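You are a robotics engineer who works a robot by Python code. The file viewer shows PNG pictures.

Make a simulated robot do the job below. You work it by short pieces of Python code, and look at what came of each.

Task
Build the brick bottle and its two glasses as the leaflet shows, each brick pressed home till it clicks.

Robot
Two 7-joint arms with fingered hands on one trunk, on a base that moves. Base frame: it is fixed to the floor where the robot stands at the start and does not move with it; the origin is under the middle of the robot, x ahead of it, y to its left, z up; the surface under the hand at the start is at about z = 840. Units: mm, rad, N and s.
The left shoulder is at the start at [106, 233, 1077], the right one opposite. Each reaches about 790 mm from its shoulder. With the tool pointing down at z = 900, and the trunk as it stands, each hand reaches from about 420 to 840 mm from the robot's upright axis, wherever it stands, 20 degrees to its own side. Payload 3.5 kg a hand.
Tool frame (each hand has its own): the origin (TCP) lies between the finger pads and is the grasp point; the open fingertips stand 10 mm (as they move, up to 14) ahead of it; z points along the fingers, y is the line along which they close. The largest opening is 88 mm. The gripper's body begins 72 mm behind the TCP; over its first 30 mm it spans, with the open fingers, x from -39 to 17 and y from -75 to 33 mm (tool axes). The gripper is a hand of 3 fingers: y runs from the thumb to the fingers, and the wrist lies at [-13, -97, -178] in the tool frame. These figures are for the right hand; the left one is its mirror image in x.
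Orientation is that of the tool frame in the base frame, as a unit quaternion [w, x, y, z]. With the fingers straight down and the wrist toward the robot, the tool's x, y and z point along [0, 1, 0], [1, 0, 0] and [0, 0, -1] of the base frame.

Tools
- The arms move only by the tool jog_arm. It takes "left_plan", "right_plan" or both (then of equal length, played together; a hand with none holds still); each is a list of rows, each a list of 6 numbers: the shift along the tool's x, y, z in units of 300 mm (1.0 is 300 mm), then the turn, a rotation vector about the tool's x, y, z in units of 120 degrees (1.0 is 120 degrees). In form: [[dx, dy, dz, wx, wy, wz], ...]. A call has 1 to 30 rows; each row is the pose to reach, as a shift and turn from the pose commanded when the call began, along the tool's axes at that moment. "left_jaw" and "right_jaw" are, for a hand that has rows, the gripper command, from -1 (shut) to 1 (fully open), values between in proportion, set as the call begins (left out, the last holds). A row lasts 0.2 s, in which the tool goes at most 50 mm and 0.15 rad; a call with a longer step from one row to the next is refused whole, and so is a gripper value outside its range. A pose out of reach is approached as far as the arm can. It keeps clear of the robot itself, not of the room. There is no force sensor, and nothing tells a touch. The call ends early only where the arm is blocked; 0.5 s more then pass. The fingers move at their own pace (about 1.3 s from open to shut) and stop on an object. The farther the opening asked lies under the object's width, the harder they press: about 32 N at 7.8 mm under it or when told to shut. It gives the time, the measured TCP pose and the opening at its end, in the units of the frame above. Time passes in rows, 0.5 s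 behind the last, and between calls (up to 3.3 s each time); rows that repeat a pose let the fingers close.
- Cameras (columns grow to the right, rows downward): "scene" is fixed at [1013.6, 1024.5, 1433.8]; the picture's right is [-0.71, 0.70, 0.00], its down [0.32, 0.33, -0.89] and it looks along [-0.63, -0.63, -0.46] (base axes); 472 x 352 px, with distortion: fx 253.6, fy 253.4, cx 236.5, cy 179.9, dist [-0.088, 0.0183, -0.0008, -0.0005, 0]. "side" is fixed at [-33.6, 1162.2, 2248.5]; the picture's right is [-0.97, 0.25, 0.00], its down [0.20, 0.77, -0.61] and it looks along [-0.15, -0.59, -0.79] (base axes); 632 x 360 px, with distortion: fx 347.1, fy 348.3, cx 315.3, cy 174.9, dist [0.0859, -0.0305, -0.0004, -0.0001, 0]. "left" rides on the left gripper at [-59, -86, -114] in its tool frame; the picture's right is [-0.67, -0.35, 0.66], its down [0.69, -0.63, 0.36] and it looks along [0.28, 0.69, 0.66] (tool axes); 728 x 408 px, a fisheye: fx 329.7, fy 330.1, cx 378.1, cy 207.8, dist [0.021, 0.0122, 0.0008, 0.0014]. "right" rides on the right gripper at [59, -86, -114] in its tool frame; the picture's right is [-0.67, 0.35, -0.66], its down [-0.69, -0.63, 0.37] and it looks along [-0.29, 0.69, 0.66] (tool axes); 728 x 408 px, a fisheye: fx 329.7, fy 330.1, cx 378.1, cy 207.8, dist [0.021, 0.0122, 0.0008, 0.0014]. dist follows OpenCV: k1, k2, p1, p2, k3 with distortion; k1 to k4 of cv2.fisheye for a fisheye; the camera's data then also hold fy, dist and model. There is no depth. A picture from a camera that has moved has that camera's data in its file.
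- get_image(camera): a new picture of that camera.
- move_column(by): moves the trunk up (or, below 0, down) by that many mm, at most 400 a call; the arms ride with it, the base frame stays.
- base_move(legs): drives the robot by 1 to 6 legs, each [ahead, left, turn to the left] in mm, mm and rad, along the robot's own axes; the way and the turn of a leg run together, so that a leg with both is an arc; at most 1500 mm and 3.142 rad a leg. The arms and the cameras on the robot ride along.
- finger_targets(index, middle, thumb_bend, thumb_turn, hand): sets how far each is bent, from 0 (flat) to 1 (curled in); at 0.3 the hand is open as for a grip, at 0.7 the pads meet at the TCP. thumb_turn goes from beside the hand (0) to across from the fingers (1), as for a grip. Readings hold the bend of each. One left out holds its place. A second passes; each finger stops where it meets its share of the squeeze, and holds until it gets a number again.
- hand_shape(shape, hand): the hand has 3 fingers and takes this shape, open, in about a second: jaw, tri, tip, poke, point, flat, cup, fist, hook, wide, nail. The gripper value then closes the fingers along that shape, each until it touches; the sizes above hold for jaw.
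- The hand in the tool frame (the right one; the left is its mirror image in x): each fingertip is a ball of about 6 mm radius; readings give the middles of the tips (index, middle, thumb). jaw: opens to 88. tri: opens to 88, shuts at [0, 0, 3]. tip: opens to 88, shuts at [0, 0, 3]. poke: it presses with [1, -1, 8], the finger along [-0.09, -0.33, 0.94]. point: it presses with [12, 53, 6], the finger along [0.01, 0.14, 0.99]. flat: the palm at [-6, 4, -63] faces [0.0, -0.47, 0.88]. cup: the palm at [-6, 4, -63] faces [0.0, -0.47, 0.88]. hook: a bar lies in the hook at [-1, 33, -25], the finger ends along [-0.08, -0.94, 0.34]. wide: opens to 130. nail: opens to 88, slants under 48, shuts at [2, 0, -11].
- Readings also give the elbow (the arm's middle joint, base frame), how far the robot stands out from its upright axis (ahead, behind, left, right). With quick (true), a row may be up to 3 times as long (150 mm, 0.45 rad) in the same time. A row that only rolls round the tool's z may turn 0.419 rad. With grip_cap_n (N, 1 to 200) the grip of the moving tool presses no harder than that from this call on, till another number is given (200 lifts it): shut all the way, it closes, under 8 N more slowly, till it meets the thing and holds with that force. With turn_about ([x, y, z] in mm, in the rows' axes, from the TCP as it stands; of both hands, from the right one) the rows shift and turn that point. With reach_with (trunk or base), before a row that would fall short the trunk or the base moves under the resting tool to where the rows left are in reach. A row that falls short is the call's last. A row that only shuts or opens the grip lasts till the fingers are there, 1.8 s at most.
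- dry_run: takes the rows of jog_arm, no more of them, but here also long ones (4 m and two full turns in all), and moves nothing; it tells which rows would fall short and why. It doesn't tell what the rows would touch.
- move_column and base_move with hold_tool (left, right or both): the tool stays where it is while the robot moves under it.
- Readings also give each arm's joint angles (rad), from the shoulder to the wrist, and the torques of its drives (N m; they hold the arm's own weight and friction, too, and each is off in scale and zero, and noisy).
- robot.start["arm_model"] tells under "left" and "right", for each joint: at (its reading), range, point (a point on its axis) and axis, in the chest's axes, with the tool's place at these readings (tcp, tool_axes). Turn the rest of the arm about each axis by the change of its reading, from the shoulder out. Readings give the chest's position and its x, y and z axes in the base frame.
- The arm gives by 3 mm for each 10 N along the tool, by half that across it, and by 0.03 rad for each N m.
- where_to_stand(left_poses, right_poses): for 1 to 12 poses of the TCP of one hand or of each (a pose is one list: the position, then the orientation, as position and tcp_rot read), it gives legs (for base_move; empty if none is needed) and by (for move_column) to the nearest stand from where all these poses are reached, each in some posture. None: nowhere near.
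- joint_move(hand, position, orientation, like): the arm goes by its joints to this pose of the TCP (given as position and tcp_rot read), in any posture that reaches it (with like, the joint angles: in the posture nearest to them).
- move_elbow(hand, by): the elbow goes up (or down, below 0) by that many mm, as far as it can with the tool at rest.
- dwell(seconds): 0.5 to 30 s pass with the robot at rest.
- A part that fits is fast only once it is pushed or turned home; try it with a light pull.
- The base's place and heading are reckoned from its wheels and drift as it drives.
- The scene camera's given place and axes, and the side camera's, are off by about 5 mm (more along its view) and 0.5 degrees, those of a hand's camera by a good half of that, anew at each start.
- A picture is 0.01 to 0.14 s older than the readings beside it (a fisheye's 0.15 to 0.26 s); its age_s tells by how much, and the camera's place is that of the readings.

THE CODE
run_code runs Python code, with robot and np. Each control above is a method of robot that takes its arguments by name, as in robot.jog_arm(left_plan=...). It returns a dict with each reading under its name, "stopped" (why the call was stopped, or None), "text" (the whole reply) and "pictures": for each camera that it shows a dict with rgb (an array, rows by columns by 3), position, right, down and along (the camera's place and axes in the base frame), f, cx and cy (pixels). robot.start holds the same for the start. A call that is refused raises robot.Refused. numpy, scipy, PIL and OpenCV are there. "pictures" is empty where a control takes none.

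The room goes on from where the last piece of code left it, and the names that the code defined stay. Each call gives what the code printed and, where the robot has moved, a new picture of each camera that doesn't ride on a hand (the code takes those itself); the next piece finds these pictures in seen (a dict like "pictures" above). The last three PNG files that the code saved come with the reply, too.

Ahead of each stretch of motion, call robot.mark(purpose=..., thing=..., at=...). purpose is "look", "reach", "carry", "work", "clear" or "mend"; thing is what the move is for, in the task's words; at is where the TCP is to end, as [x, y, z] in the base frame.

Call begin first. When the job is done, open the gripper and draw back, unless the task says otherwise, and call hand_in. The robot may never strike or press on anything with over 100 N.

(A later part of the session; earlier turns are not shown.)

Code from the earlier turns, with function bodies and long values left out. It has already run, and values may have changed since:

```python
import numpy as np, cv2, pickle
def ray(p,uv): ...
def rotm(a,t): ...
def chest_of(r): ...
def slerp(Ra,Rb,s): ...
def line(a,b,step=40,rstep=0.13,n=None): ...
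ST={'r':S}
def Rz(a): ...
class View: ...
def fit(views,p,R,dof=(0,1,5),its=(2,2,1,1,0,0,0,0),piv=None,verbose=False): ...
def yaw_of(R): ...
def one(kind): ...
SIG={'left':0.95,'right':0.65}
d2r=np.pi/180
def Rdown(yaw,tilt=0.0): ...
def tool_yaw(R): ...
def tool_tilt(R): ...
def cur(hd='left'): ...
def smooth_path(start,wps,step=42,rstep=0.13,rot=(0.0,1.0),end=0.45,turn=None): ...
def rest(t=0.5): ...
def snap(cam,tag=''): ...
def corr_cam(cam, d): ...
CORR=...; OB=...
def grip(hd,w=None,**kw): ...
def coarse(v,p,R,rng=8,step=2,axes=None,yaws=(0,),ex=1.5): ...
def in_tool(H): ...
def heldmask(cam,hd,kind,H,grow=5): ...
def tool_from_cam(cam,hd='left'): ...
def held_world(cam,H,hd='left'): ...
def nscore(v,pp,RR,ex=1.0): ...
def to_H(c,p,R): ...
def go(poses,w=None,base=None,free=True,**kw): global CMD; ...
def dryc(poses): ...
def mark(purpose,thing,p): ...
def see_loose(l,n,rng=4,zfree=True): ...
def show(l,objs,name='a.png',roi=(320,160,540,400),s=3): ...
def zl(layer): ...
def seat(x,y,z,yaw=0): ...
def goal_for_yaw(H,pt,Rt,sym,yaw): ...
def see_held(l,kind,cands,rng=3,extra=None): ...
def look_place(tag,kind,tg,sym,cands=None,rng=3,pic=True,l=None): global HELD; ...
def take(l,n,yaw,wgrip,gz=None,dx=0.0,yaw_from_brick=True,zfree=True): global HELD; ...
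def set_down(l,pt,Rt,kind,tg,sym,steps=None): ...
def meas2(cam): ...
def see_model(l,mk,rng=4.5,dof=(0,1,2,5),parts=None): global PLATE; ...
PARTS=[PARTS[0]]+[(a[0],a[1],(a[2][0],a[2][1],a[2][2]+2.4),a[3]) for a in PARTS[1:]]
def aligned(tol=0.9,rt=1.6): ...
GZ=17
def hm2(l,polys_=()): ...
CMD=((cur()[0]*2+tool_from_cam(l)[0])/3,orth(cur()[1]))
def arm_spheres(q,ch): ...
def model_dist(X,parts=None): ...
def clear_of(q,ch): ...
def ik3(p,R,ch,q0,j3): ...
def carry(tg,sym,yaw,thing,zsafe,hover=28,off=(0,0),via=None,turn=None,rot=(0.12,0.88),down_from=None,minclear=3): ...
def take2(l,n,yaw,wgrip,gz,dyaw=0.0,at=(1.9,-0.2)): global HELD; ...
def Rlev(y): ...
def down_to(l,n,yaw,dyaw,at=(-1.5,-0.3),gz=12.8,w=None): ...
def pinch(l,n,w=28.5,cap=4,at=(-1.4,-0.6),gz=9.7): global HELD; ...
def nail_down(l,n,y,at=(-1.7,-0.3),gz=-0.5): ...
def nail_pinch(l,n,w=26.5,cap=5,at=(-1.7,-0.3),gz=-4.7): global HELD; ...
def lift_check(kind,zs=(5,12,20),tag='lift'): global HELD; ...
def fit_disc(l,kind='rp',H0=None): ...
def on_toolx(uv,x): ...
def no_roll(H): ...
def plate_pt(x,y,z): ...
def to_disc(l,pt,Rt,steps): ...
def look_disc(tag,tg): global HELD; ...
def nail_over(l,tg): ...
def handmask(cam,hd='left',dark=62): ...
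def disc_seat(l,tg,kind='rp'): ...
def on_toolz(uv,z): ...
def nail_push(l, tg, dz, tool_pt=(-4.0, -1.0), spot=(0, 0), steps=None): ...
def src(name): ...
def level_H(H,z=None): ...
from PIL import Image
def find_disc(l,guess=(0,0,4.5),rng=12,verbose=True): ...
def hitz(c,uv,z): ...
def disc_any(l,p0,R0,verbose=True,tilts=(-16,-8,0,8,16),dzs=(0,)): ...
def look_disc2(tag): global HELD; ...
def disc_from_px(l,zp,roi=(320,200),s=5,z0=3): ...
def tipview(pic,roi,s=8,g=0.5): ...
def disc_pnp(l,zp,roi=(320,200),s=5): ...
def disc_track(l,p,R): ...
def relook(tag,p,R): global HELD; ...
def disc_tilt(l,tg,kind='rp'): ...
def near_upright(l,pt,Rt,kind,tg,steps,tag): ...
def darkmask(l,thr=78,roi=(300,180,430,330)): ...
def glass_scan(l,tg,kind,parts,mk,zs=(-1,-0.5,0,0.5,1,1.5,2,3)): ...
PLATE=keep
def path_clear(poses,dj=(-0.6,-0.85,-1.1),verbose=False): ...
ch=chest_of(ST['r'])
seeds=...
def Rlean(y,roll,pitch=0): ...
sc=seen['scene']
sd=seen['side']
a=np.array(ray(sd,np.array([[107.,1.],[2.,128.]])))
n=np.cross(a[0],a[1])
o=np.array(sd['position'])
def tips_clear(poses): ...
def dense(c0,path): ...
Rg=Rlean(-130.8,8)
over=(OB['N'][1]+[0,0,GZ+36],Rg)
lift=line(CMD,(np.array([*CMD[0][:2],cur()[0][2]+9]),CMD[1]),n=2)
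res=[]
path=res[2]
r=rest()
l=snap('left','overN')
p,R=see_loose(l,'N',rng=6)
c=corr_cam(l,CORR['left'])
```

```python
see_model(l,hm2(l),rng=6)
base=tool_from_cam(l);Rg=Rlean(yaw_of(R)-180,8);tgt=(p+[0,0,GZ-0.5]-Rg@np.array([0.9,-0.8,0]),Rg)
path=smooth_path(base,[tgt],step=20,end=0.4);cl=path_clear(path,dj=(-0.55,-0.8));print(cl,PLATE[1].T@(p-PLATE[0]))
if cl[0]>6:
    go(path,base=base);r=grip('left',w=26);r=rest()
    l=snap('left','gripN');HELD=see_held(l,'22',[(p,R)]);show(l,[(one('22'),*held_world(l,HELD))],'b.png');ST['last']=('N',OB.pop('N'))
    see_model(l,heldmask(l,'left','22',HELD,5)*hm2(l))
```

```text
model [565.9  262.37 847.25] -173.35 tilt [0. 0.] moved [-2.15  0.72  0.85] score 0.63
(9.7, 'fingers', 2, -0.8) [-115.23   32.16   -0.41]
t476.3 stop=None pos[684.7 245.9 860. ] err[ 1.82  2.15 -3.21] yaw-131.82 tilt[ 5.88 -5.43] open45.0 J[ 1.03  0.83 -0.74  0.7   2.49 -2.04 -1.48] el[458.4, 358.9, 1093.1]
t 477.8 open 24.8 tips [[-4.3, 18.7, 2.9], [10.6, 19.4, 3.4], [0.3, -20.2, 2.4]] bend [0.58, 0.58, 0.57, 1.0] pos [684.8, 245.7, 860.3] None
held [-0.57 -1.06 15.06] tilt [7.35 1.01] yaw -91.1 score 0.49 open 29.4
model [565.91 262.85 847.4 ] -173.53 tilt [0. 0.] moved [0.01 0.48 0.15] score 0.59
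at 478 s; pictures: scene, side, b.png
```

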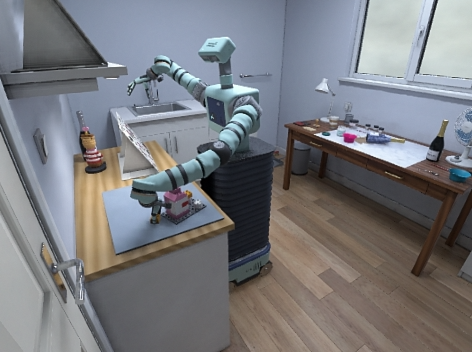

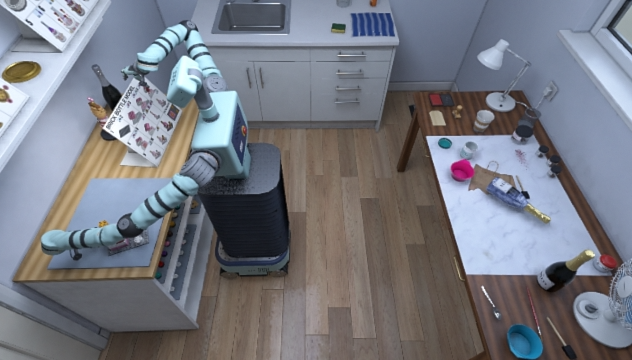

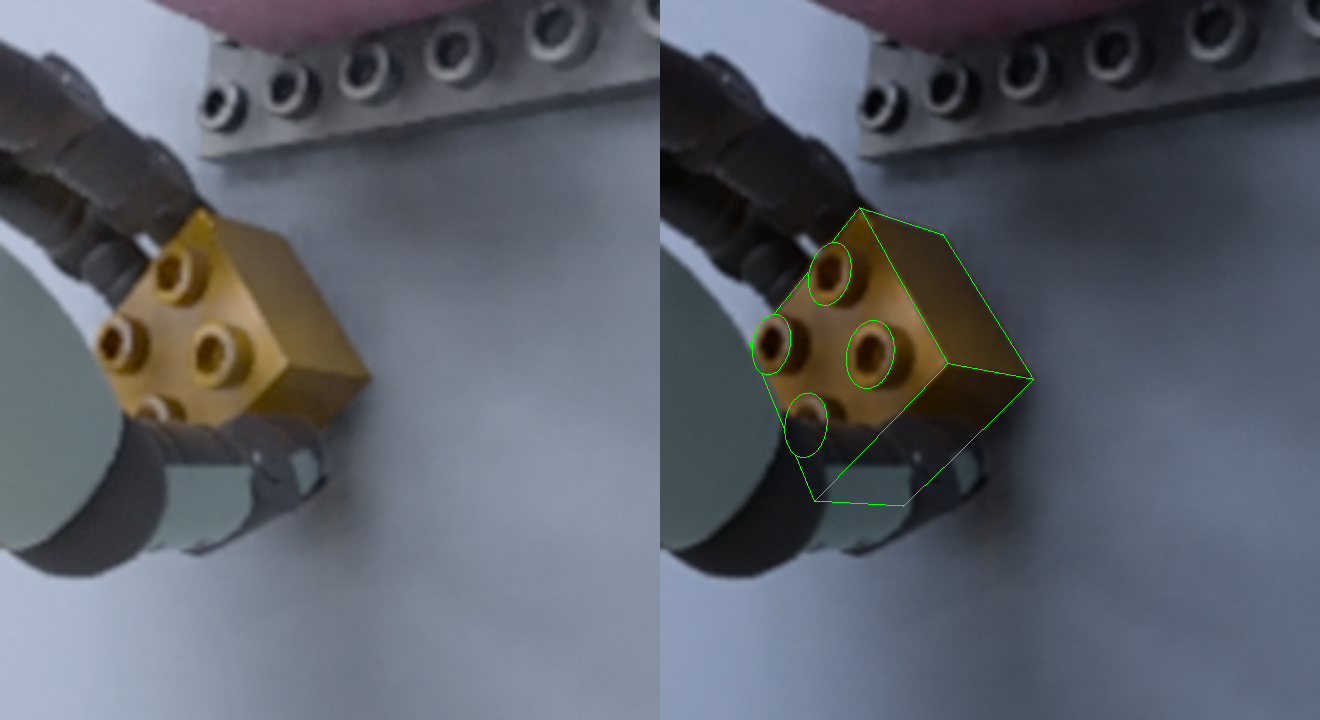

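```python
TG=(48,-32,zl(0)+25.6,0)
pt,Rt=seat(*TG);hov=goal_for_yaw(HELD,pt+PLATE[1]@np.array([1.5,-1.5,14]),Rt,4,-83);print(hov[0],tool_yaw(hov[1]),tool_tilt(hov[1]));res=[]
def own_clear(poses):
    X=np.array([p+R@np.array(o) for p,R in poses for o in ([2,20,2],[0,-20,2],[0,0,4])]);r_=np.tile([10,8,22],len(poses));d=model_dist(X,[a for a in PARTS if a[2][0]>20 and a[2][1]>0])-r_;return round(float(d.min()),1)
for via in ([(687,246,930),(700,240,985),(665,185,1020),(555,185,1020),(505,245,990),(511,289,955)],[(687,246,930),(700,240,985),(665,185,1020),(550,185,1020),(505,285,985)]):
  for rot in ((0.25,0.6),(0.3,0.7),(0.25,0.8)):
    path=smooth_path(CMD,via+[hov],step=42,rot=rot);dn=dense(CMD,path);cl=path_clear(dn[4:],dj=(-0.5,-0.8,-1.1));print(len(path),rot,cl,round(tips_clear(dn[4:]),1),own_clear(dn),dryc(path));res.append(path)
path_clear(res[0],dj=(-0.8,),verbose=True)
```

```text
[511.66 289.65 908.67] -84.80998466395094 [ 7.41 -0.34]
15 (0.25, 0.6) (26.6, 'thumb', 14, -1.1) 20.4 19.0 every row is in reach
14 (0.3, 0.7) (25.0, 'thumb', 12, -1.1) 19.6 19.0 every row is in reach
13 (0.25, 0.8) (23.6, 'thumb', 10, -1.1) 19.2 19.0 every row is in reach
15 (0.25, 0.6) (26.2, 'thumb', 14, -1.1) 19.2 19.0 every row is in reach
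14 (0.3, 0.7) (24.4, 'thumb', 12, -1.1) 17.6 19.0 every row is in reach
13 (0.25, 0.8) (23.2, 'thumb', 10, -1.1) 17.4 19.0 every row is in reach
0 [686. 245. 889.] -132 (12.736453020236933, 'fingers') 0.0 [ 1.07  0.88 -0.8   0.74  2.56 -2.06 -1.42]
1 [688. 245. 929.] -132 (20.301771102168303, 'fingers') 0.0 [ 1.11  0.93 -0.8   0.8   2.63 -2.12 -1.32]
2 [695. 241. 968.] -132 (45.02249971863607, 'fingers') 0.0 [ 1.19  0.94 -0.8   0.79  2.7  -2.21 -1.22]
3 [691. 226. 991.] -126 (61.11922166360809, 'fingers') 0.0 [ 1.18  1.   -0.8   0.94  2.69 -2.09 -1.11]
4 [ 680.  209. 1005.] -119 (71.94831044727646, 'thumb') 0.0 [ 1.15  1.07 -0.8   1.13  2.63 -1.91 -1.  ]
5 [ 662.  194. 1014.] -112 (54.97896030261467, 'thumb') 0.0 [ 1.11  1.16 -0.8   1.33  2.56 -1.71 -0.88]
6 [ 638.  187. 1019.] -105 (37.81266529247533, 'thumb') 0.0 [ 1.06  1.26 -0.8   1.54  2.48 -1.52 -0.77]
7 [ 614.  185. 1020.] -98 (29.58825926691094, 'thumb') 0.0 [ 1.    1.36 -0.8   1.72  2.39 -1.34 -0.65]
8 [ 589.  186. 1019.] -90 (26.842651287937684, 'thumb') 0.0 [ 0.95  1.46 -0.8   1.89  2.29 -1.17 -0.52]
9 [ 562.  193. 1016.] -85 (32.306824413238026, 'thumb') 0.0 [ 0.9   1.57 -0.8   2.05  2.2  -1.02 -0.42]
10 [ 530.  215. 1005.] -85 (49.797524438469054, 'thumb') 0.0 [ 0.79  1.72 -0.8   2.16  2.23 -0.88 -0.54]
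11 [511. 245. 988.] -85 (63.66047432264175, 'thumb') 0.0 [ 0.66  1.85 -0.8   2.2   2.34 -0.75 -0.78]
12 [509. 276. 964.] -85 (51.67130551136725, 'body') 0.0 [ 0.53  1.89 -0.8   2.15  2.46 -0.69 -1.03]
13 [511. 289. 927.] -85 (38.41705064851848, 'body') 0.0 [ 0.44  1.82 -0.8   2.09  2.44 -0.66 -1.13]
14 [512. 290. 909.] -85 (33.95572006855047, 'fingers') 0.0 [ 0.41  1.77 -0.8   2.06  2.38 -0.64 -1.12]
at 478 s; pictures: scene, side
```

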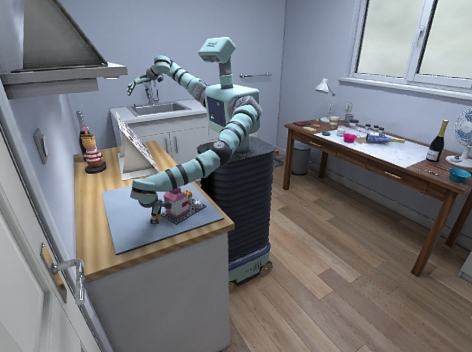

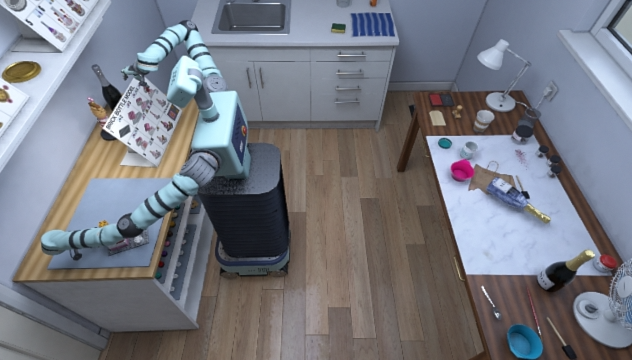

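```python
mark('carry','gold brick',hov[0]-[0,0,14]);go(res[0]);rest()
l,pt,Rt=look_place('hov','22',TG,4)
```

```text
t481.8 stop=None pos[511.6 287.6 907.5] err[-0.06 -2.05 -1.17] yaw-84.66 tilt[ 7.45 -0.22] open25.8 J[ 0.17  1.71 -0.51  2.06  2.27 -0.71 -1.  ] el[284.0, 542.5, 1210.6]
model [568.08 261.62 846.25] -173.38 tilt [0. 0.] moved [ 2.17 -1.23 -1.15] score 0.49
held [ 1.07  0.22 15.16] tilt [5.77 5.44] yaw -106.8 score 0.93 open 25.8
MIS (plate axes) [ 1.8   0.57 14.4 ] rot [-4.13  2.41 16.07]
at 482 s; pictures: scene, side, a.png
```

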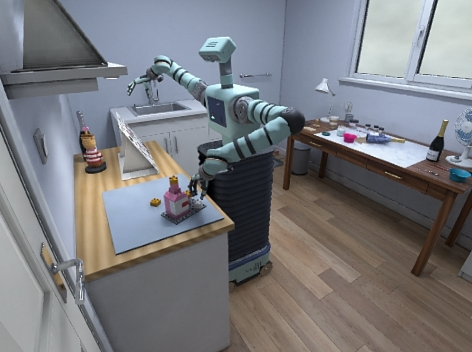

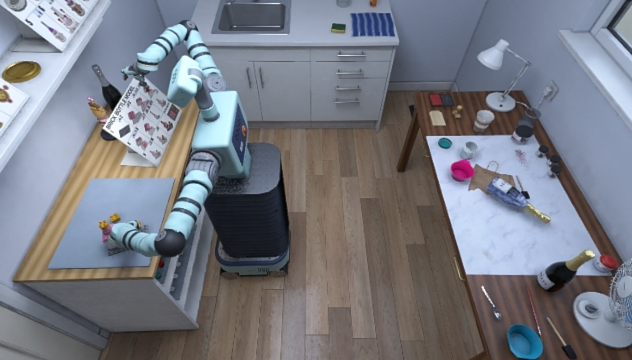

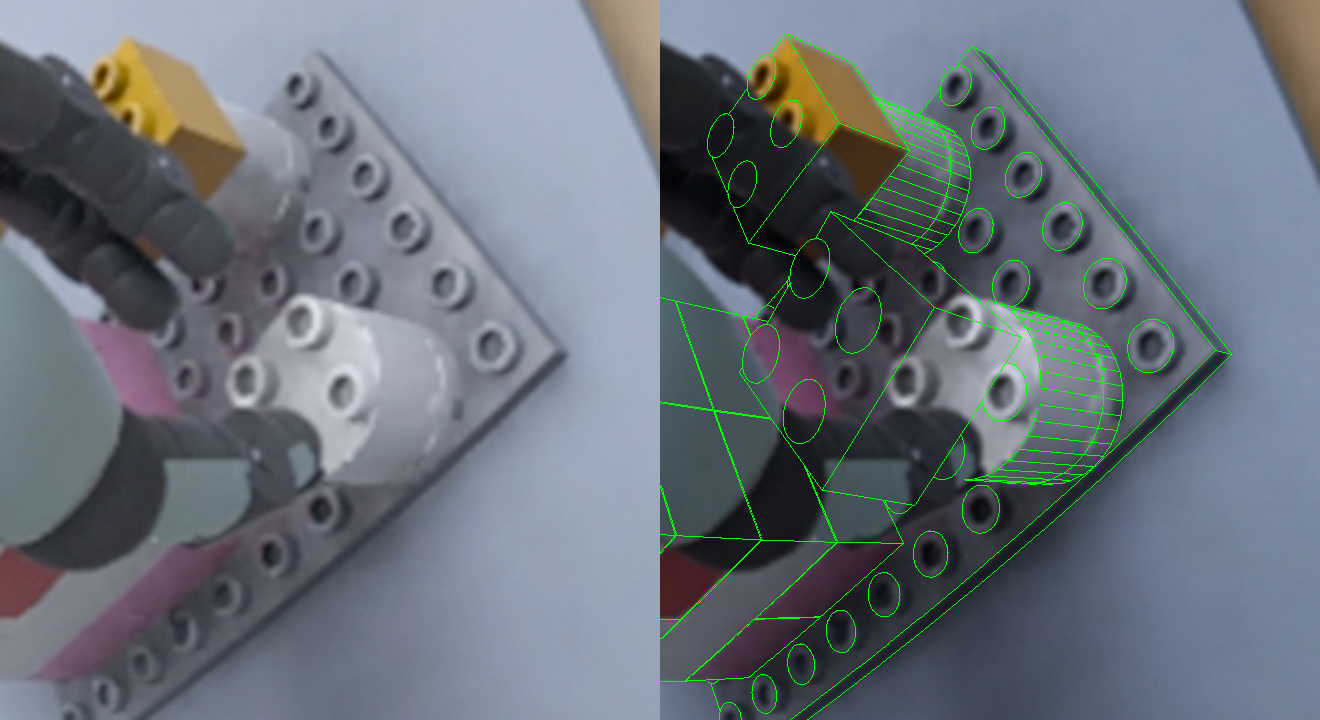

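```python
HELD=None
sc=seen['scene'];sd=seen['side']
a=cv2.resize(sc['rgb'][182:222,135:175],None,fx=16,fy=16,interpolation=cv2.INTER_LANCZOS4);b=cv2.resize(sd['rgb'][197:237,95:135],None,fx=16,fy=16,interpolation=cv2.INTER_LANCZOS4)
Image.fromarray(np.hstack([a,b])).save('a.png')
Image.fromarray(l['rgb']).resize((1456,816),Image.LANCZOS).save('c.png')
rp=robot.get_image(camera='right')['pictures']['right'];Image.fromarray(rp['rgb']).resize((1456,816),Image.LANCZOS).save('b.png')
print(CORR.keys())
for nm,uv in (('scene',(155,202.5)),('side',(115,217.5))):
    cc=corr_cam(seen[nm],CORR[nm]) if nm in CORR else seen[nm];print(nm,hitz(cc,np.array(uv),858.))
```

```text
dict_keys(['left', 'right'])
scene [622.7  136.32 858.  ]
side [638.6  134.79 858.  ]
at 482 s; pictures: a.png, c.png, b.png
```

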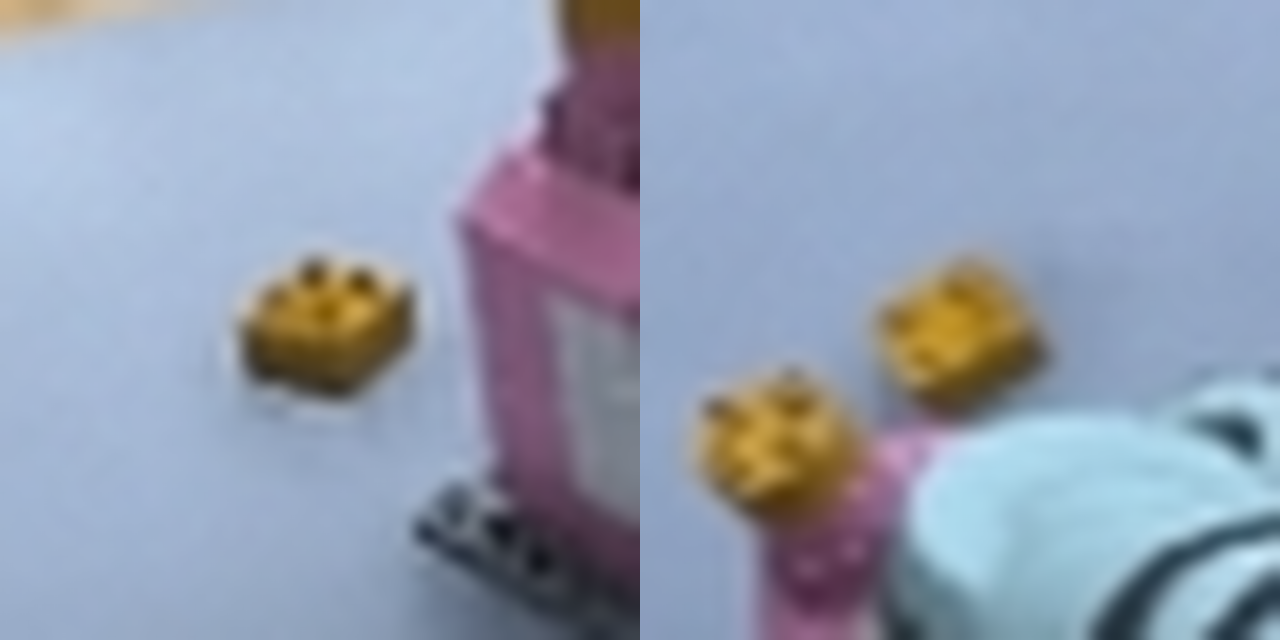

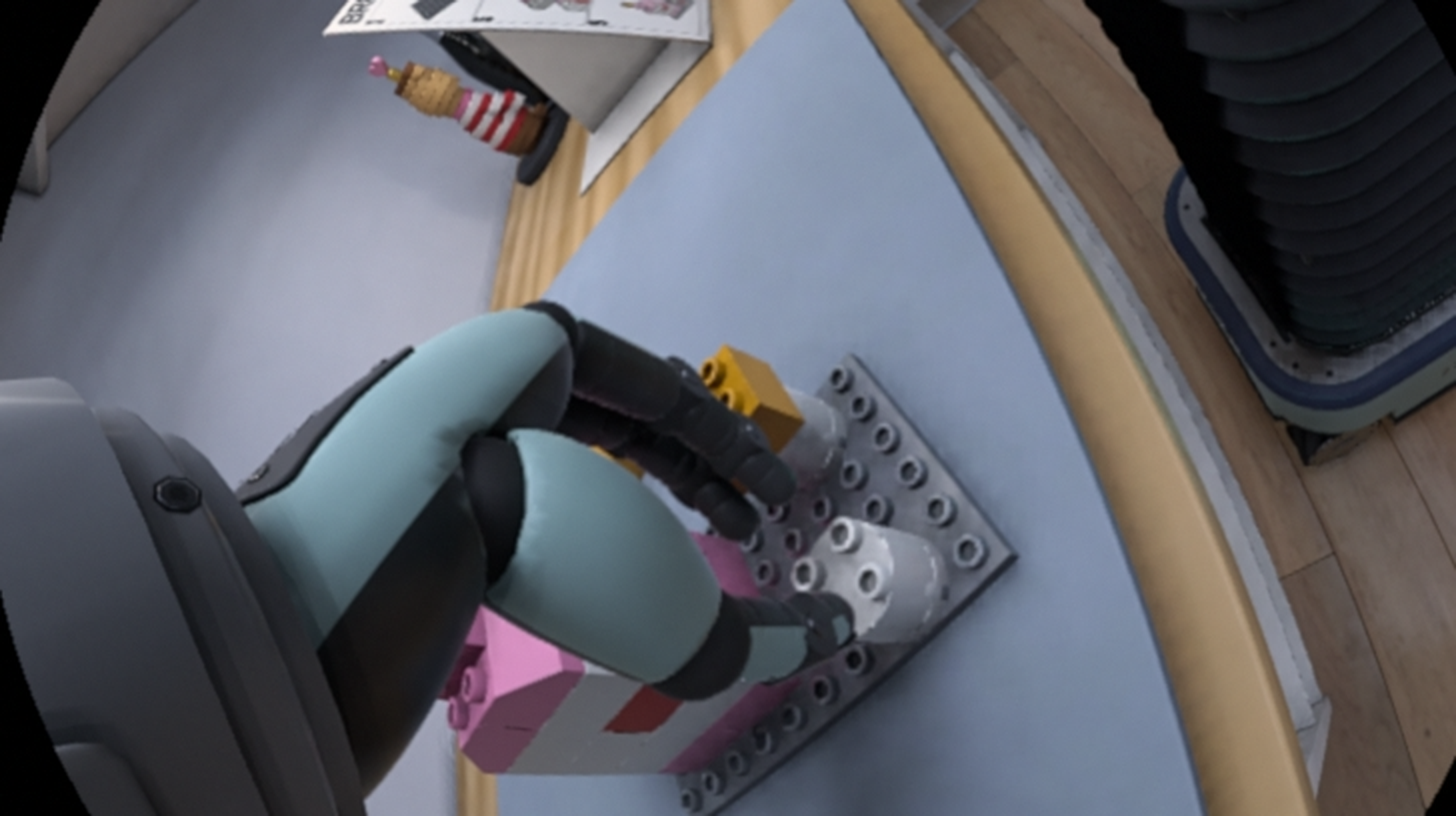

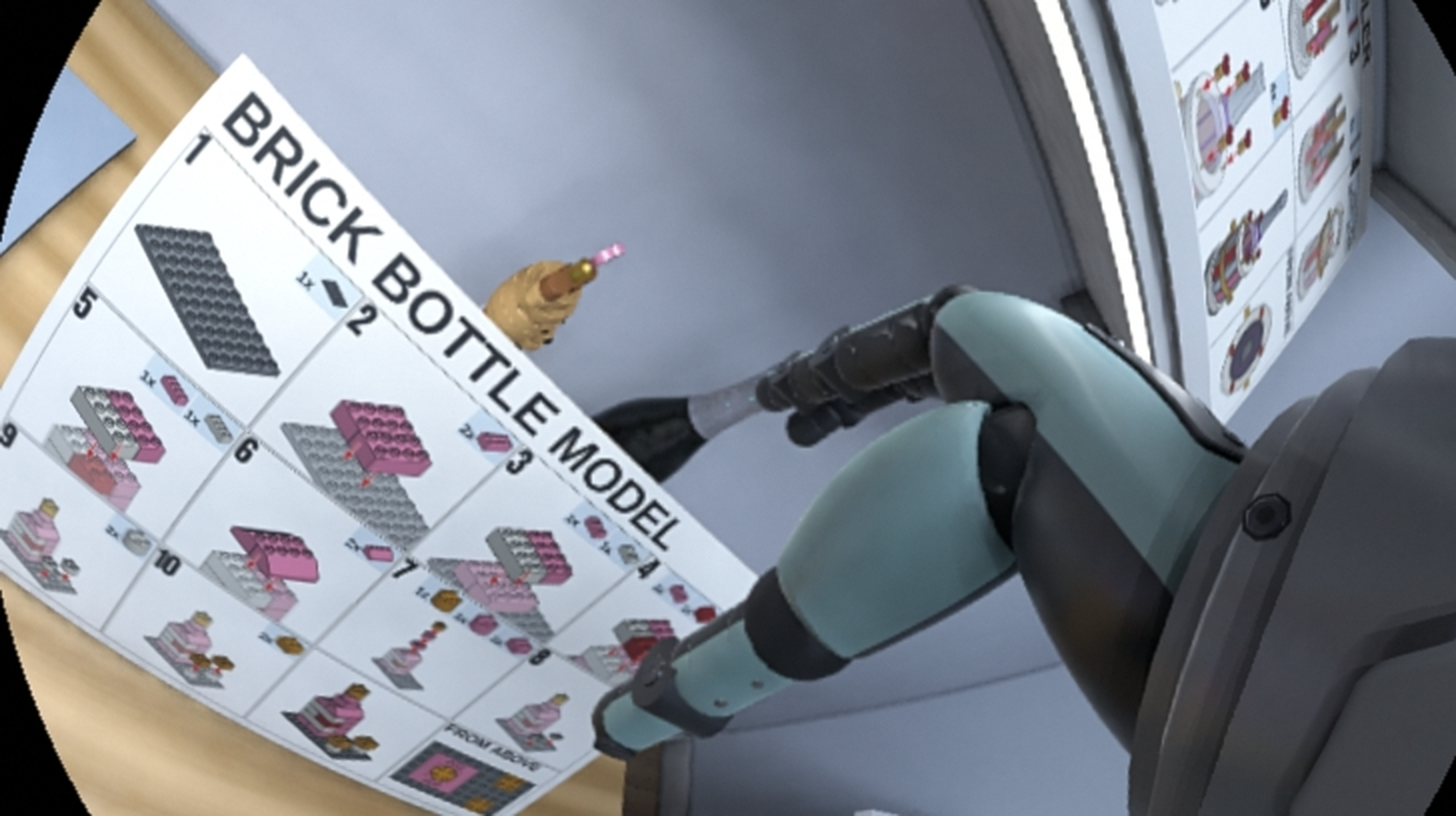

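```python
gold=[('gold','22',(0,0,0),0.0)]
vs=[]
for nm in ('scene','side'):
    pic=seen[nm];mk=np.ones(pic['rgb'].shape[:2],np.uint8)
    if nm=='side': mk[223:,:]=0;mk[:,:109]=0
    else: mk[:,164:]=0
    v=View(pic,one('22'),mk,SIG.get(nm,0.8));p0=hitz(pic,np.array((155,202.5) if nm=='scene' else (115,217.5)),858.)-[0,0,10.7];out=[]
    for y in range(0,90,10):
        p1,R1,inf=fit([v],p0,Rz(y*d2r),(0,1),(1,0,0));out.append((round(float(nscore(v,p1,R1,0)),3),y,p1.round(1)))
    print(nm,[(o[1],o[0]) for o in out],min(out,key=lambda t:t[0]))
    # the same camera's offset, from the bottle's cap
    cap=[a for a in PARTS if a[2][2]>130][-1];pc,Rc_=seat(*cap[2]);v=View(pic,one(cap[1]),np.ones_like(mk),SIG.get(nm,0.8))
    p1,R1=coarse(v,pc,Rc_,16,2);p1,R1,inf=fit([v],p1,R1,(0,1),(1,0,0));print('cap off',p1-pc)
```

```text
Traceback (most recent call last):
  File "code253", line 7, in <module>
    v=View(pic,one('22'),mk,SIG.get(nm,0.8));p0=hitz(pic,np.array((155,202.5) if nm=='scene' else (115,217.5)),858.)-[0,0,10.7];out=[]
ValueError: operands could not be broadcast together with shapes (352,472) (408,728)
at 482 s; pictures: none, as the robot has not moved
```

```python
def bp(nm,zp,org,z): return np.array([hitz(seen[nm],np.array(u)/16+org-0.47,z) for u in zp])
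P=bp('side',[(235,320),(335,258),(392,335),(292,392)],[95,197],866.5);print(P.round(1),P.mean(0),np.degrees(np.arctan2(*(np.roll(P,-1,0)-P)[:,[1,0]].T))%90)
P=bp('scene',[(315,272),(362,280),(322,310),(272,297)],[135,182],869);print(P.round(1),P.mean(0),np.degrees(np.arctan2(*(np.roll(P,-1,0)-P)[:,[1,0]].T))%90)
P=bp('scene',[(242,365),(335,398),(415,340)],[135,182],847.3);print(P.round(1),(P[0]+P[2])/2,np.degrees(np.arctan2(*np.diff(P,axis=0)[:,[1,0]].T))%90)
print('cap',bp('side',[(135,435)],[95,197],1011.),plate_pt(-32,0,165))
```

```text
[[659.2 129.4 866.5]
 [634.9 114.9 866.5]
 [617.6 145.4 866.5]
 [642.  157.7 866.5]] [638.42 136.84 866.5 ] [30.72 29.49 26.89 31.14]
[[616.8 122.  869. ]
 [609.7 134.6 869. ]
 [625.  140.8 869. ]
 [631.4 125.5 869. ]] [620.69 130.76 869.  ] [29.37 22.06 22.77 13.48]
[[639.5 117.  847.3]
 [629.4 149.2 847.3]
 [599.4 138.6 847.3]] [619.44 127.8  847.3 ] [17.45 19.55]
cap [[ 606.42  265.99 1011.  ]] [ 599.87  265.31 1011.25]
at 482 s; pictures: none, as the robot has not moved
```

```python
OB['N']=(one('22'),np.array([630.,134.,847.3]),Rz(25*d2r))
over=(OB['N'][1]+[0,0,GZ+36],Rdown(25*d2r));res=[]
for via in ([(508,285,932),(503,190,932),(550,125,918)],[(508,285,932),(505,170,932)]):
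  for rot in ((0.15,0.95),(0.25,0.95)):
    path=smooth_path(CMD,via+[over],step=42,rot=rot);dn=dense(CMD,path);cl=path_clear(dn,dj=(-0.5,-0.8,-1.1));print(len(path),rot,cl,round(tips_clear(dn),1),own_clear(dn),dryc(path));res.append(path)
print(path_clear([(OB['N'][1]+[0,0,GZ],Rdown(y*d2r)) for y in (18,25,32)],dj=(-0.4,-0.7,-1.0,-1.2)))
path_clear(res[0],dj=(-0.8,),verbose=True)
```

```text
17 (0.15, 0.95) (42.2, 'body', 0, -1.1) 31.9 3.8 every row is in reach
18 (0.25, 0.95) (42.2, 'body', 0, -1.1) 31.9 3.8 every row is in reach
17 (0.15, 0.95) (42.1, 'body', 0, -1.1) 31.8 4.0 every row is in reach
18 (0.25, 0.95) (42.0, 'body', 0, -1.1) 31.7 3.9 every row is in reach
(45.1, 'forearm', 2, -1.0)
0 [508. 273. 929.] -85 (45.26631762561789, 'body') 0.0 [ 0.47  1.79 -0.8   2.13  2.32 -0.65 -0.99]
1 [506. 252. 932.] -79 (48.23104055299933, 'body') 0.0 [ 0.5   1.76 -0.8   2.2   2.06 -0.59 -0.66]
2 [506. 238. 932.] -72 (49.38230530144463, 'body') 0.0 [ 0.51  1.74 -0.8   2.26  1.75 -0.57 -0.26]
3 [505. 224. 932.] -65 (51.95885772341599, 'body') 0.0 [ 0.53  1.7  -0.8   2.32  1.46 -0.62  0.16]
4 [506. 209. 931.] -57 (51.47606674487626, 'thumb') 0.0 [ 0.56  1.64 -0.8   2.36  1.25 -0.74  0.52]
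5 [509. 195. 930.] -50 (51.3402838228082, 'thumb') 0.0 [ 0.59  1.56 -0.8   2.39  1.14 -0.9   0.82]
6 [513. 182. 929.] -42 (50.94733558065754, 'thumb') 0.0 [ 0.61  1.46 -0.8   2.4   1.09 -1.09  1.06]
7 [519. 169. 927.] -35 (49.853812347235525, 'thumb') 0.0 [ 0.64  1.36 -0.8   2.4   1.08 -1.29  1.26]
8 [527. 157. 925.] -28 (51.6207371660296, 'thumb') 0.0 [ 0.67  1.25 -0.8   2.38  1.08 -1.48  1.45]
9 [536. 146. 922.] -20 (56.426044453573596, 'thumb') 0.0 [ 0.69  1.15 -0.8   2.34  1.1  -1.66  1.61]
10 [547. 138. 919.] -13 (62.8442611754584, 'thumb') 0.0 [ 0.71  1.06 -0.8   2.29  1.12 -1.81  1.77]
11 [560. 132. 916.] -5 (70.07564094920716, 'thumb') 0.0 [ 0.73  0.98 -0.8   2.23  1.15 -1.94  1.91]
12 [574. 130. 913.] 2 (73.16748216966096, 'body') 0.0 [ 0.75  0.92 -0.8   2.16  1.17 -2.05  2.04]
13 [587. 130. 910.] 9 (71.6093546239836, 'body') 0.0 [ 0.77  0.87 -0.8   2.09  1.2  -2.14  2.17]
14 [601. 131. 907.] 17 (69.3354445917737, 'body') 0.0 [ 0.8   0.83 -0.8   2.01  1.23 -2.22  2.3 ]
15 [615. 132. 904.] 24 (63.42091831812172, 'forearm') 0.0 [ 0.82  0.79 -0.8   1.93  1.26 -2.29  2.42]
16 [630. 134. 900.] 25 (54.7850581266802, 'forearm') 0.0 [ 0.84  0.78 -0.8   1.87  1.23 -2.24  2.37]
at 482 s; pictures: scene, side
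```

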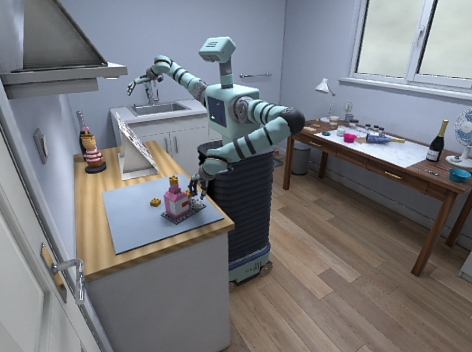

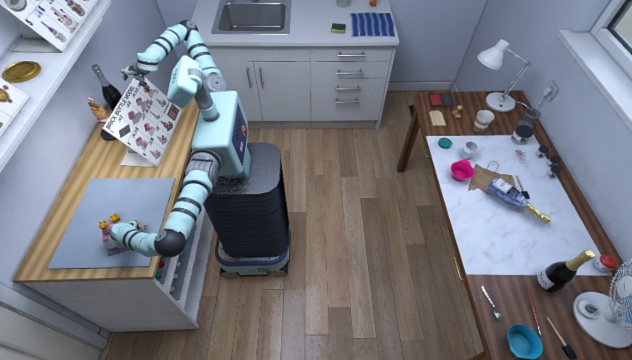

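```python
mark('mend','gold brick',OB['N'][1]+[0,0,GZ]);go(res[0],w=46);r=rest()
l=snap('left','overN2');c=corr_cam(l,CORR['left'])
best=None
for y in (15,25,35):
    OB['N']=(one('22'),np.array([630.,134.,847.3]),Rz(y*d2r));p,R=see_loose(l,'N',rng=12);s_=float(nscore(View(c,one('22'),handmask(l),SIG['left']),p,R,0))
    if best is None or s_<best[0]: best=(s_,p,R)
s_,p,R=best;print(in_tool(to_H(c,p,R)));OB['N']=(one('22'),p,R)
show(l,[(OB['N'][0],p,R)],'a.png',roi=(300,150,520,400),s=3)
```

```text
t486.3 stop=None pos[630.3 134.7 901.2] err[0.3 0.7 0.9] yaw25.22 tilt[-0.19  0.12] open44.8 J[ 0.86  0.8  -0.82  1.88  1.25 -2.25  2.4 ] el[435.7, 371.3, 1048.8]
N seen at [631.06 140.5  846.57] 25.8 diff [ 1.06  6.5  -0.73] score 0.45
N seen at [631.05 140.48 846.6 ] 25.9 diff [ 1.05  6.48 -0.7 ] score 0.46
N seen at [631.05 140.49 846.58] 26.0 diff [ 1.05  6.49 -0.72] score 0.46
(array([ 5.35,  1.37, 55.56]), array([0.2 , 0.01]), 89.50786864823081)
at 487 s; pictures: scene, side, a.png
```

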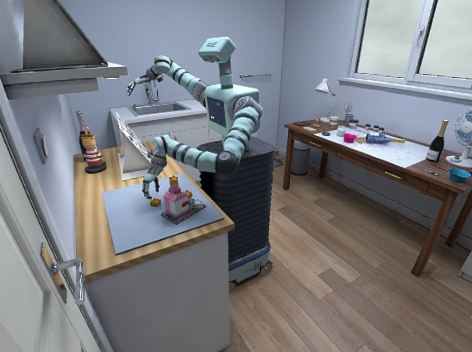

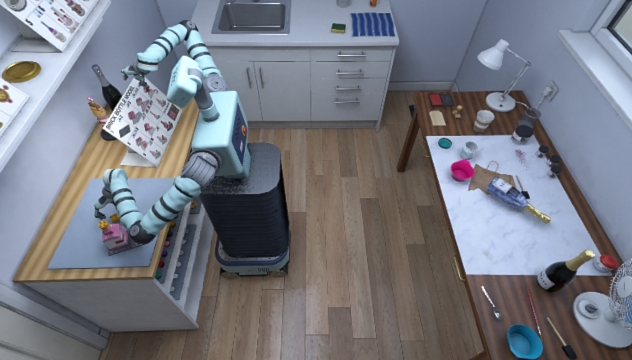

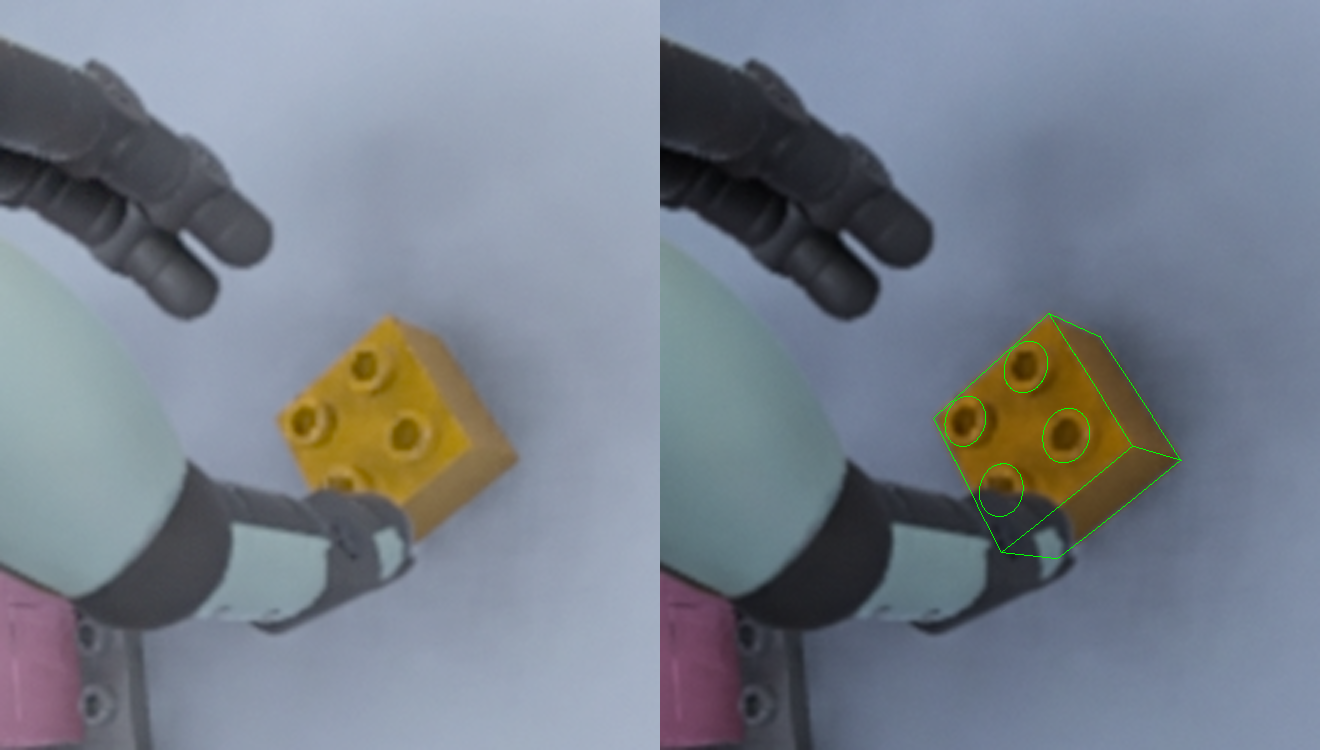

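```python
l=take(l,'N',26,24.5,dx=-0.3);print(ST['r']['left_fingertips']);H0=in_tool(HELD)[0]
pt,Rt=seat(*TG);mark('carry','gold brick',pt+[0,0,GZ+3])
go([(CMD[0]+[0,0,6],CMD[1]),(CMD[0]+[-1,0,20],CMD[1])]);rest()
l=snap('left','liftN');HELD=see_held(l,'22',[held_world(l,HELD)]);print(in_tool(HELD)[0]-H0,ST['r']['left_fingertips'])
show(l,[(one('22'),*held_world(l,HELD))],'b.png')
hov=goal_for_yaw(no_roll(HELD),pt+PLATE[1]@np.array([1.0,-1.5,14]),Rt,4,-83);print(hov[0],tool_yaw(hov[1]),tool_tilt(hov[1]));res=[]
for via in ([(620,138,915),(540,135,930),(497,200,936),(506,288,936)],[(620,138,915),(520,140,930),(485,230,932),(503,292,930)]):
  for rot in ((0.05,0.75),(0.05,0.85)):
    path=smooth_path(CMD,via+[hov],step=40,rstep=0.125,rot=rot);dn=dense(CMD,path);cl=path_clear(dn,dj=(-0.5,-0.8,-1.1));print(len(path),rot,cl,round(tips_clear(dn),1),own_clear(dn),dryc(path));res.append(path)
```

```text
N seen at [631.07 140.57 846.47] 26.0 diff [ 0.    0.07 -0.1 ] score 0.46
t487.8 stop=None pos[629.3 140.7 860.4] err[-2.92  0.68 -3.07] yaw25.73 tilt[0. 0.] open44.8 J[ 0.8   0.78 -0.86  1.83  1.1  -2.11  2.34] el[419.7, 373.3, 1031.2]
t 488.9 open 28.0 tips [[-4.8, 18.6, 3.5], [9.5, 19.4, 2.8], [0.2, -18.2, 1.9]] bend [0.58, 0.58, 0.57, 1.0] pos [629.2, 140.7, 860.5] None
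held [-0.05 -0.32 14.27] tilt [-0.96  0.88] yaw 87.8 score 0.64 open 24.7
[[-4.8, 18.6, 3.5], [10.1, 19.3, 3.0], [-0.7, -19.9, 2.5]]
t490.3 stop=None pos[629.2 140.3 881.3] err[ 0.29  0.63 -0.16] yaw25.73 tilt[ 0.1  -0.06] open26.9 J[ 0.82  0.79 -0.83  1.87  1.18 -2.18  2.37] el[424.9, 375.1, 1040.8]
held [-0.04 -0.63 15.26] tilt [-0.12  0.82] yaw 88.4 score 0.62 open 26.8
[ 0.01 -0.31  0.99] [[-5.6, 18.2, 2.7], [8.6, 18.3, 3.0], [0.6, -20.6, 2.8]]
[515.62 288.85 907.77] -85.00587391908293 [ 0.07 -0.82]
19 (0.05, 0.75) (25.1, 'body', 37, -1.1) 25.5 8.7 every row is in reach
18 (0.05, 0.85) (25.1, 'body', 35, -1.1) 25.5 8.8 every row is in reach
19 (0.05, 0.75) (25.1, 'body', 37, -1.1) 25.5 7.6 every row is in reach
18 (0.05, 0.85) (25.1, 'body', 35, -1.1) 25.5 7.5 every row is in reach
at 491 s; pictures: scene, side, b.png
```

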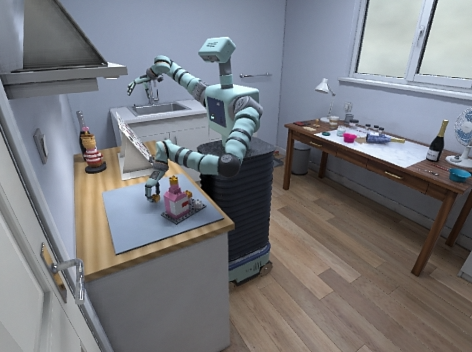

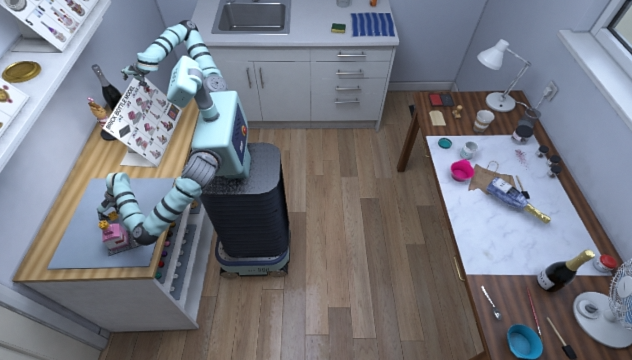

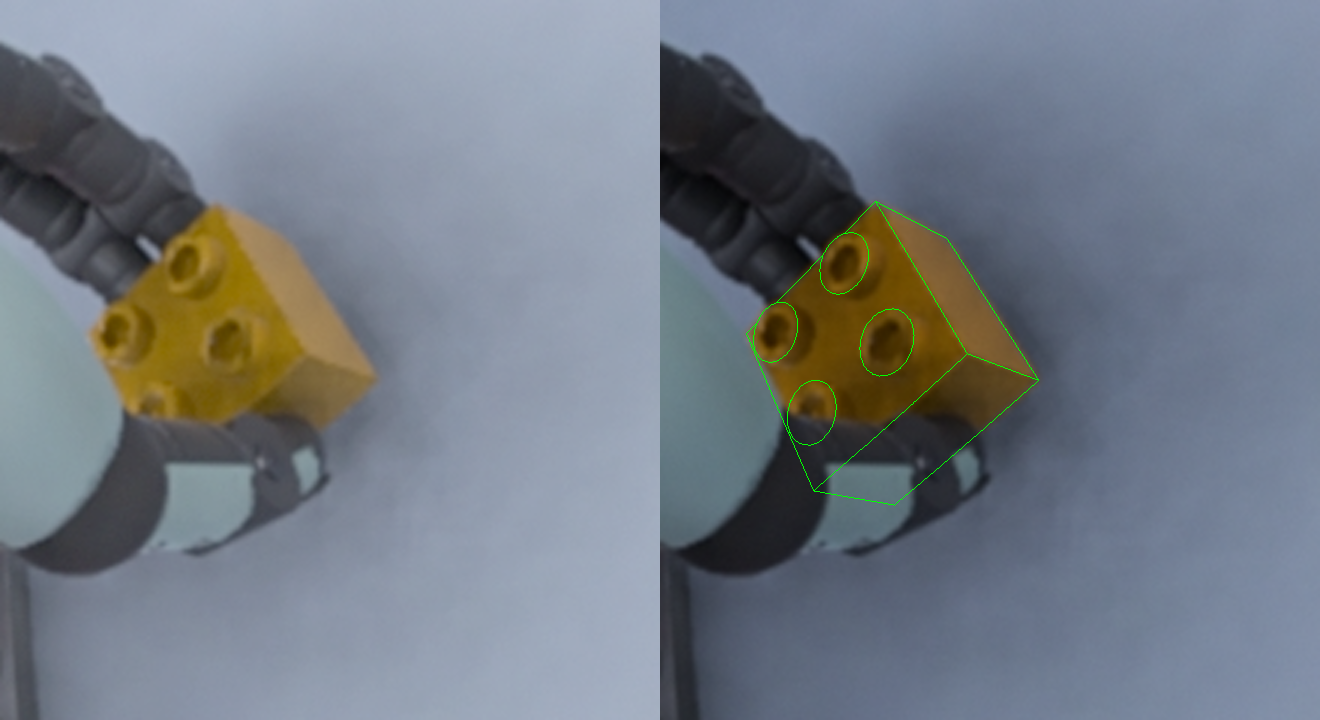

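```python
go(res[0]);rest()
l,pt,Rt=look_place('hov','22',TG,4)
```

```text
t495.0 stop=None pos[516.9 287.7 908.1] err[ 1.28 -1.15  0.33] yaw-85.07 tilt[-0.07 -1.04] open26.7 J[ 0.24  1.59 -0.48  1.95  2.35 -0.97 -0.87] el[294.2, 538.3, 1184.6]
model [567.37 261.79 847.92] -173.38 tilt [0. 0.] moved [-0.71  0.17  1.67] score 0.6
held [-2.19 -2.32 21.23] tilt [4.4  1.59] yaw 88.2 score 0.53 open 26.7
MIS (plate axes) [ 3.13 -0.05  7.14] rot [-0.71 -4.26  0.19]
at 495 s; pictures: scene, side, a.png
```

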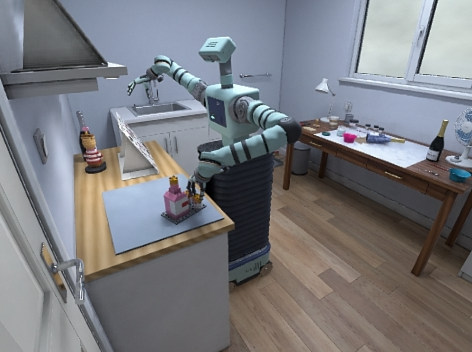

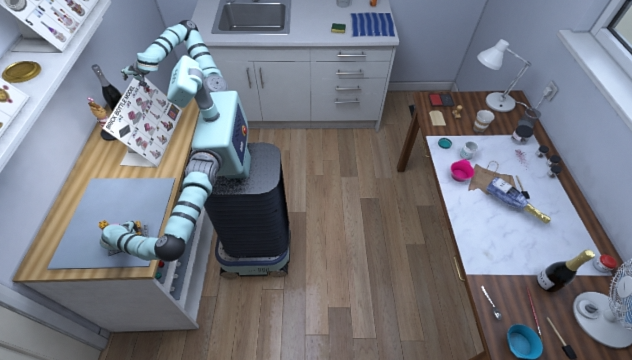

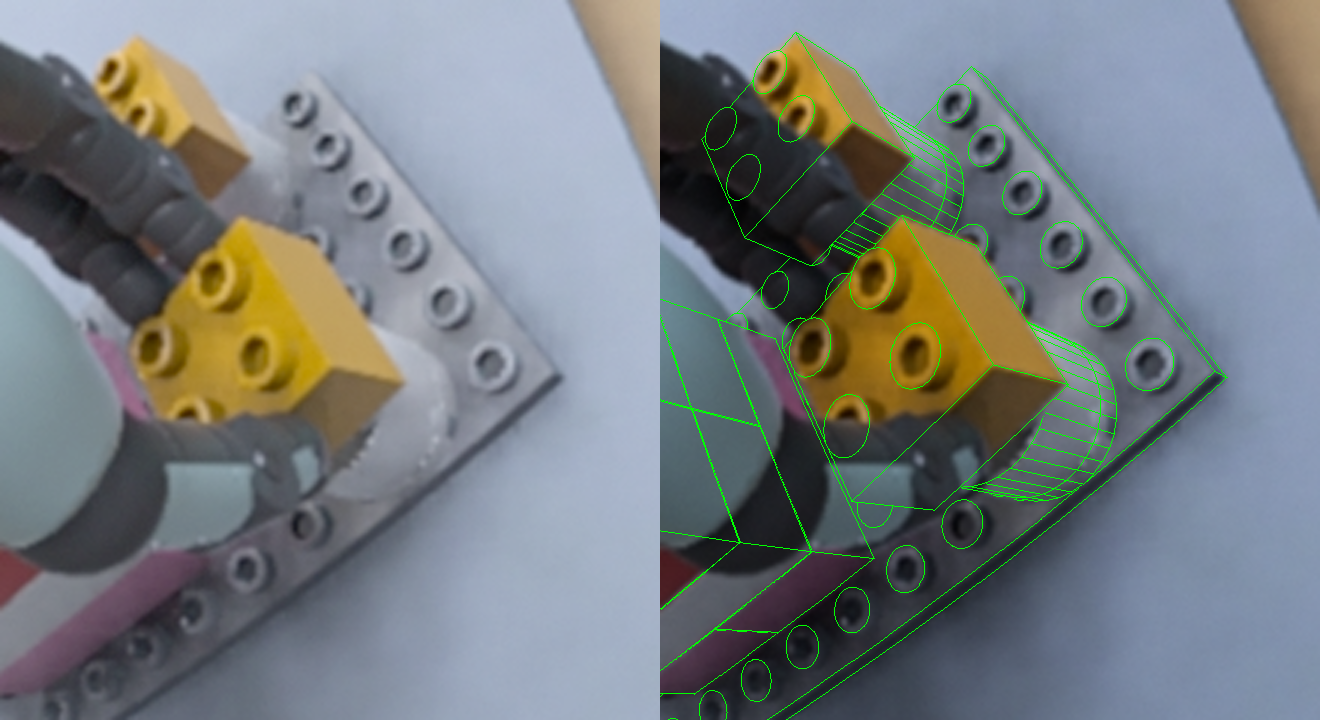

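```python
l,pt,Rt=set_down(l,pt,Rt,'22',TG,4,[(0.5,0,6.3),(0,0,4.8),(0,0,3.2),(0,0,2.0)]);print(aligned(rt=2.5))
```

```text
t496.4 stop=None pos[516.3 289.7 904.7] err[-0.4   3.32  1.14] yaw-85.23 tilt[ 4.51 -0.84] open26.8 J[ 0.17  1.61 -0.45  1.99  2.29 -0.87 -0.93] el[288.6, 540.9, 1187.5]
F [ 0.23 -0.87  2.  ]
model [568.31 261.37 847.3 ] -173.45 tilt [0. 0.] moved [ 0.93 -0.42 -0.62] score 0.51
held [-1.79 -1.25 22.1 ] tilt [4.64 0.85] yaw 88.5 score 0.52 open 26.8
MIS (plate axes) [-0.43  0.18  3.32] rot [ 0.56 -0.32 -0.13]
True
at 497 s; pictures: scene, side, a.png
```

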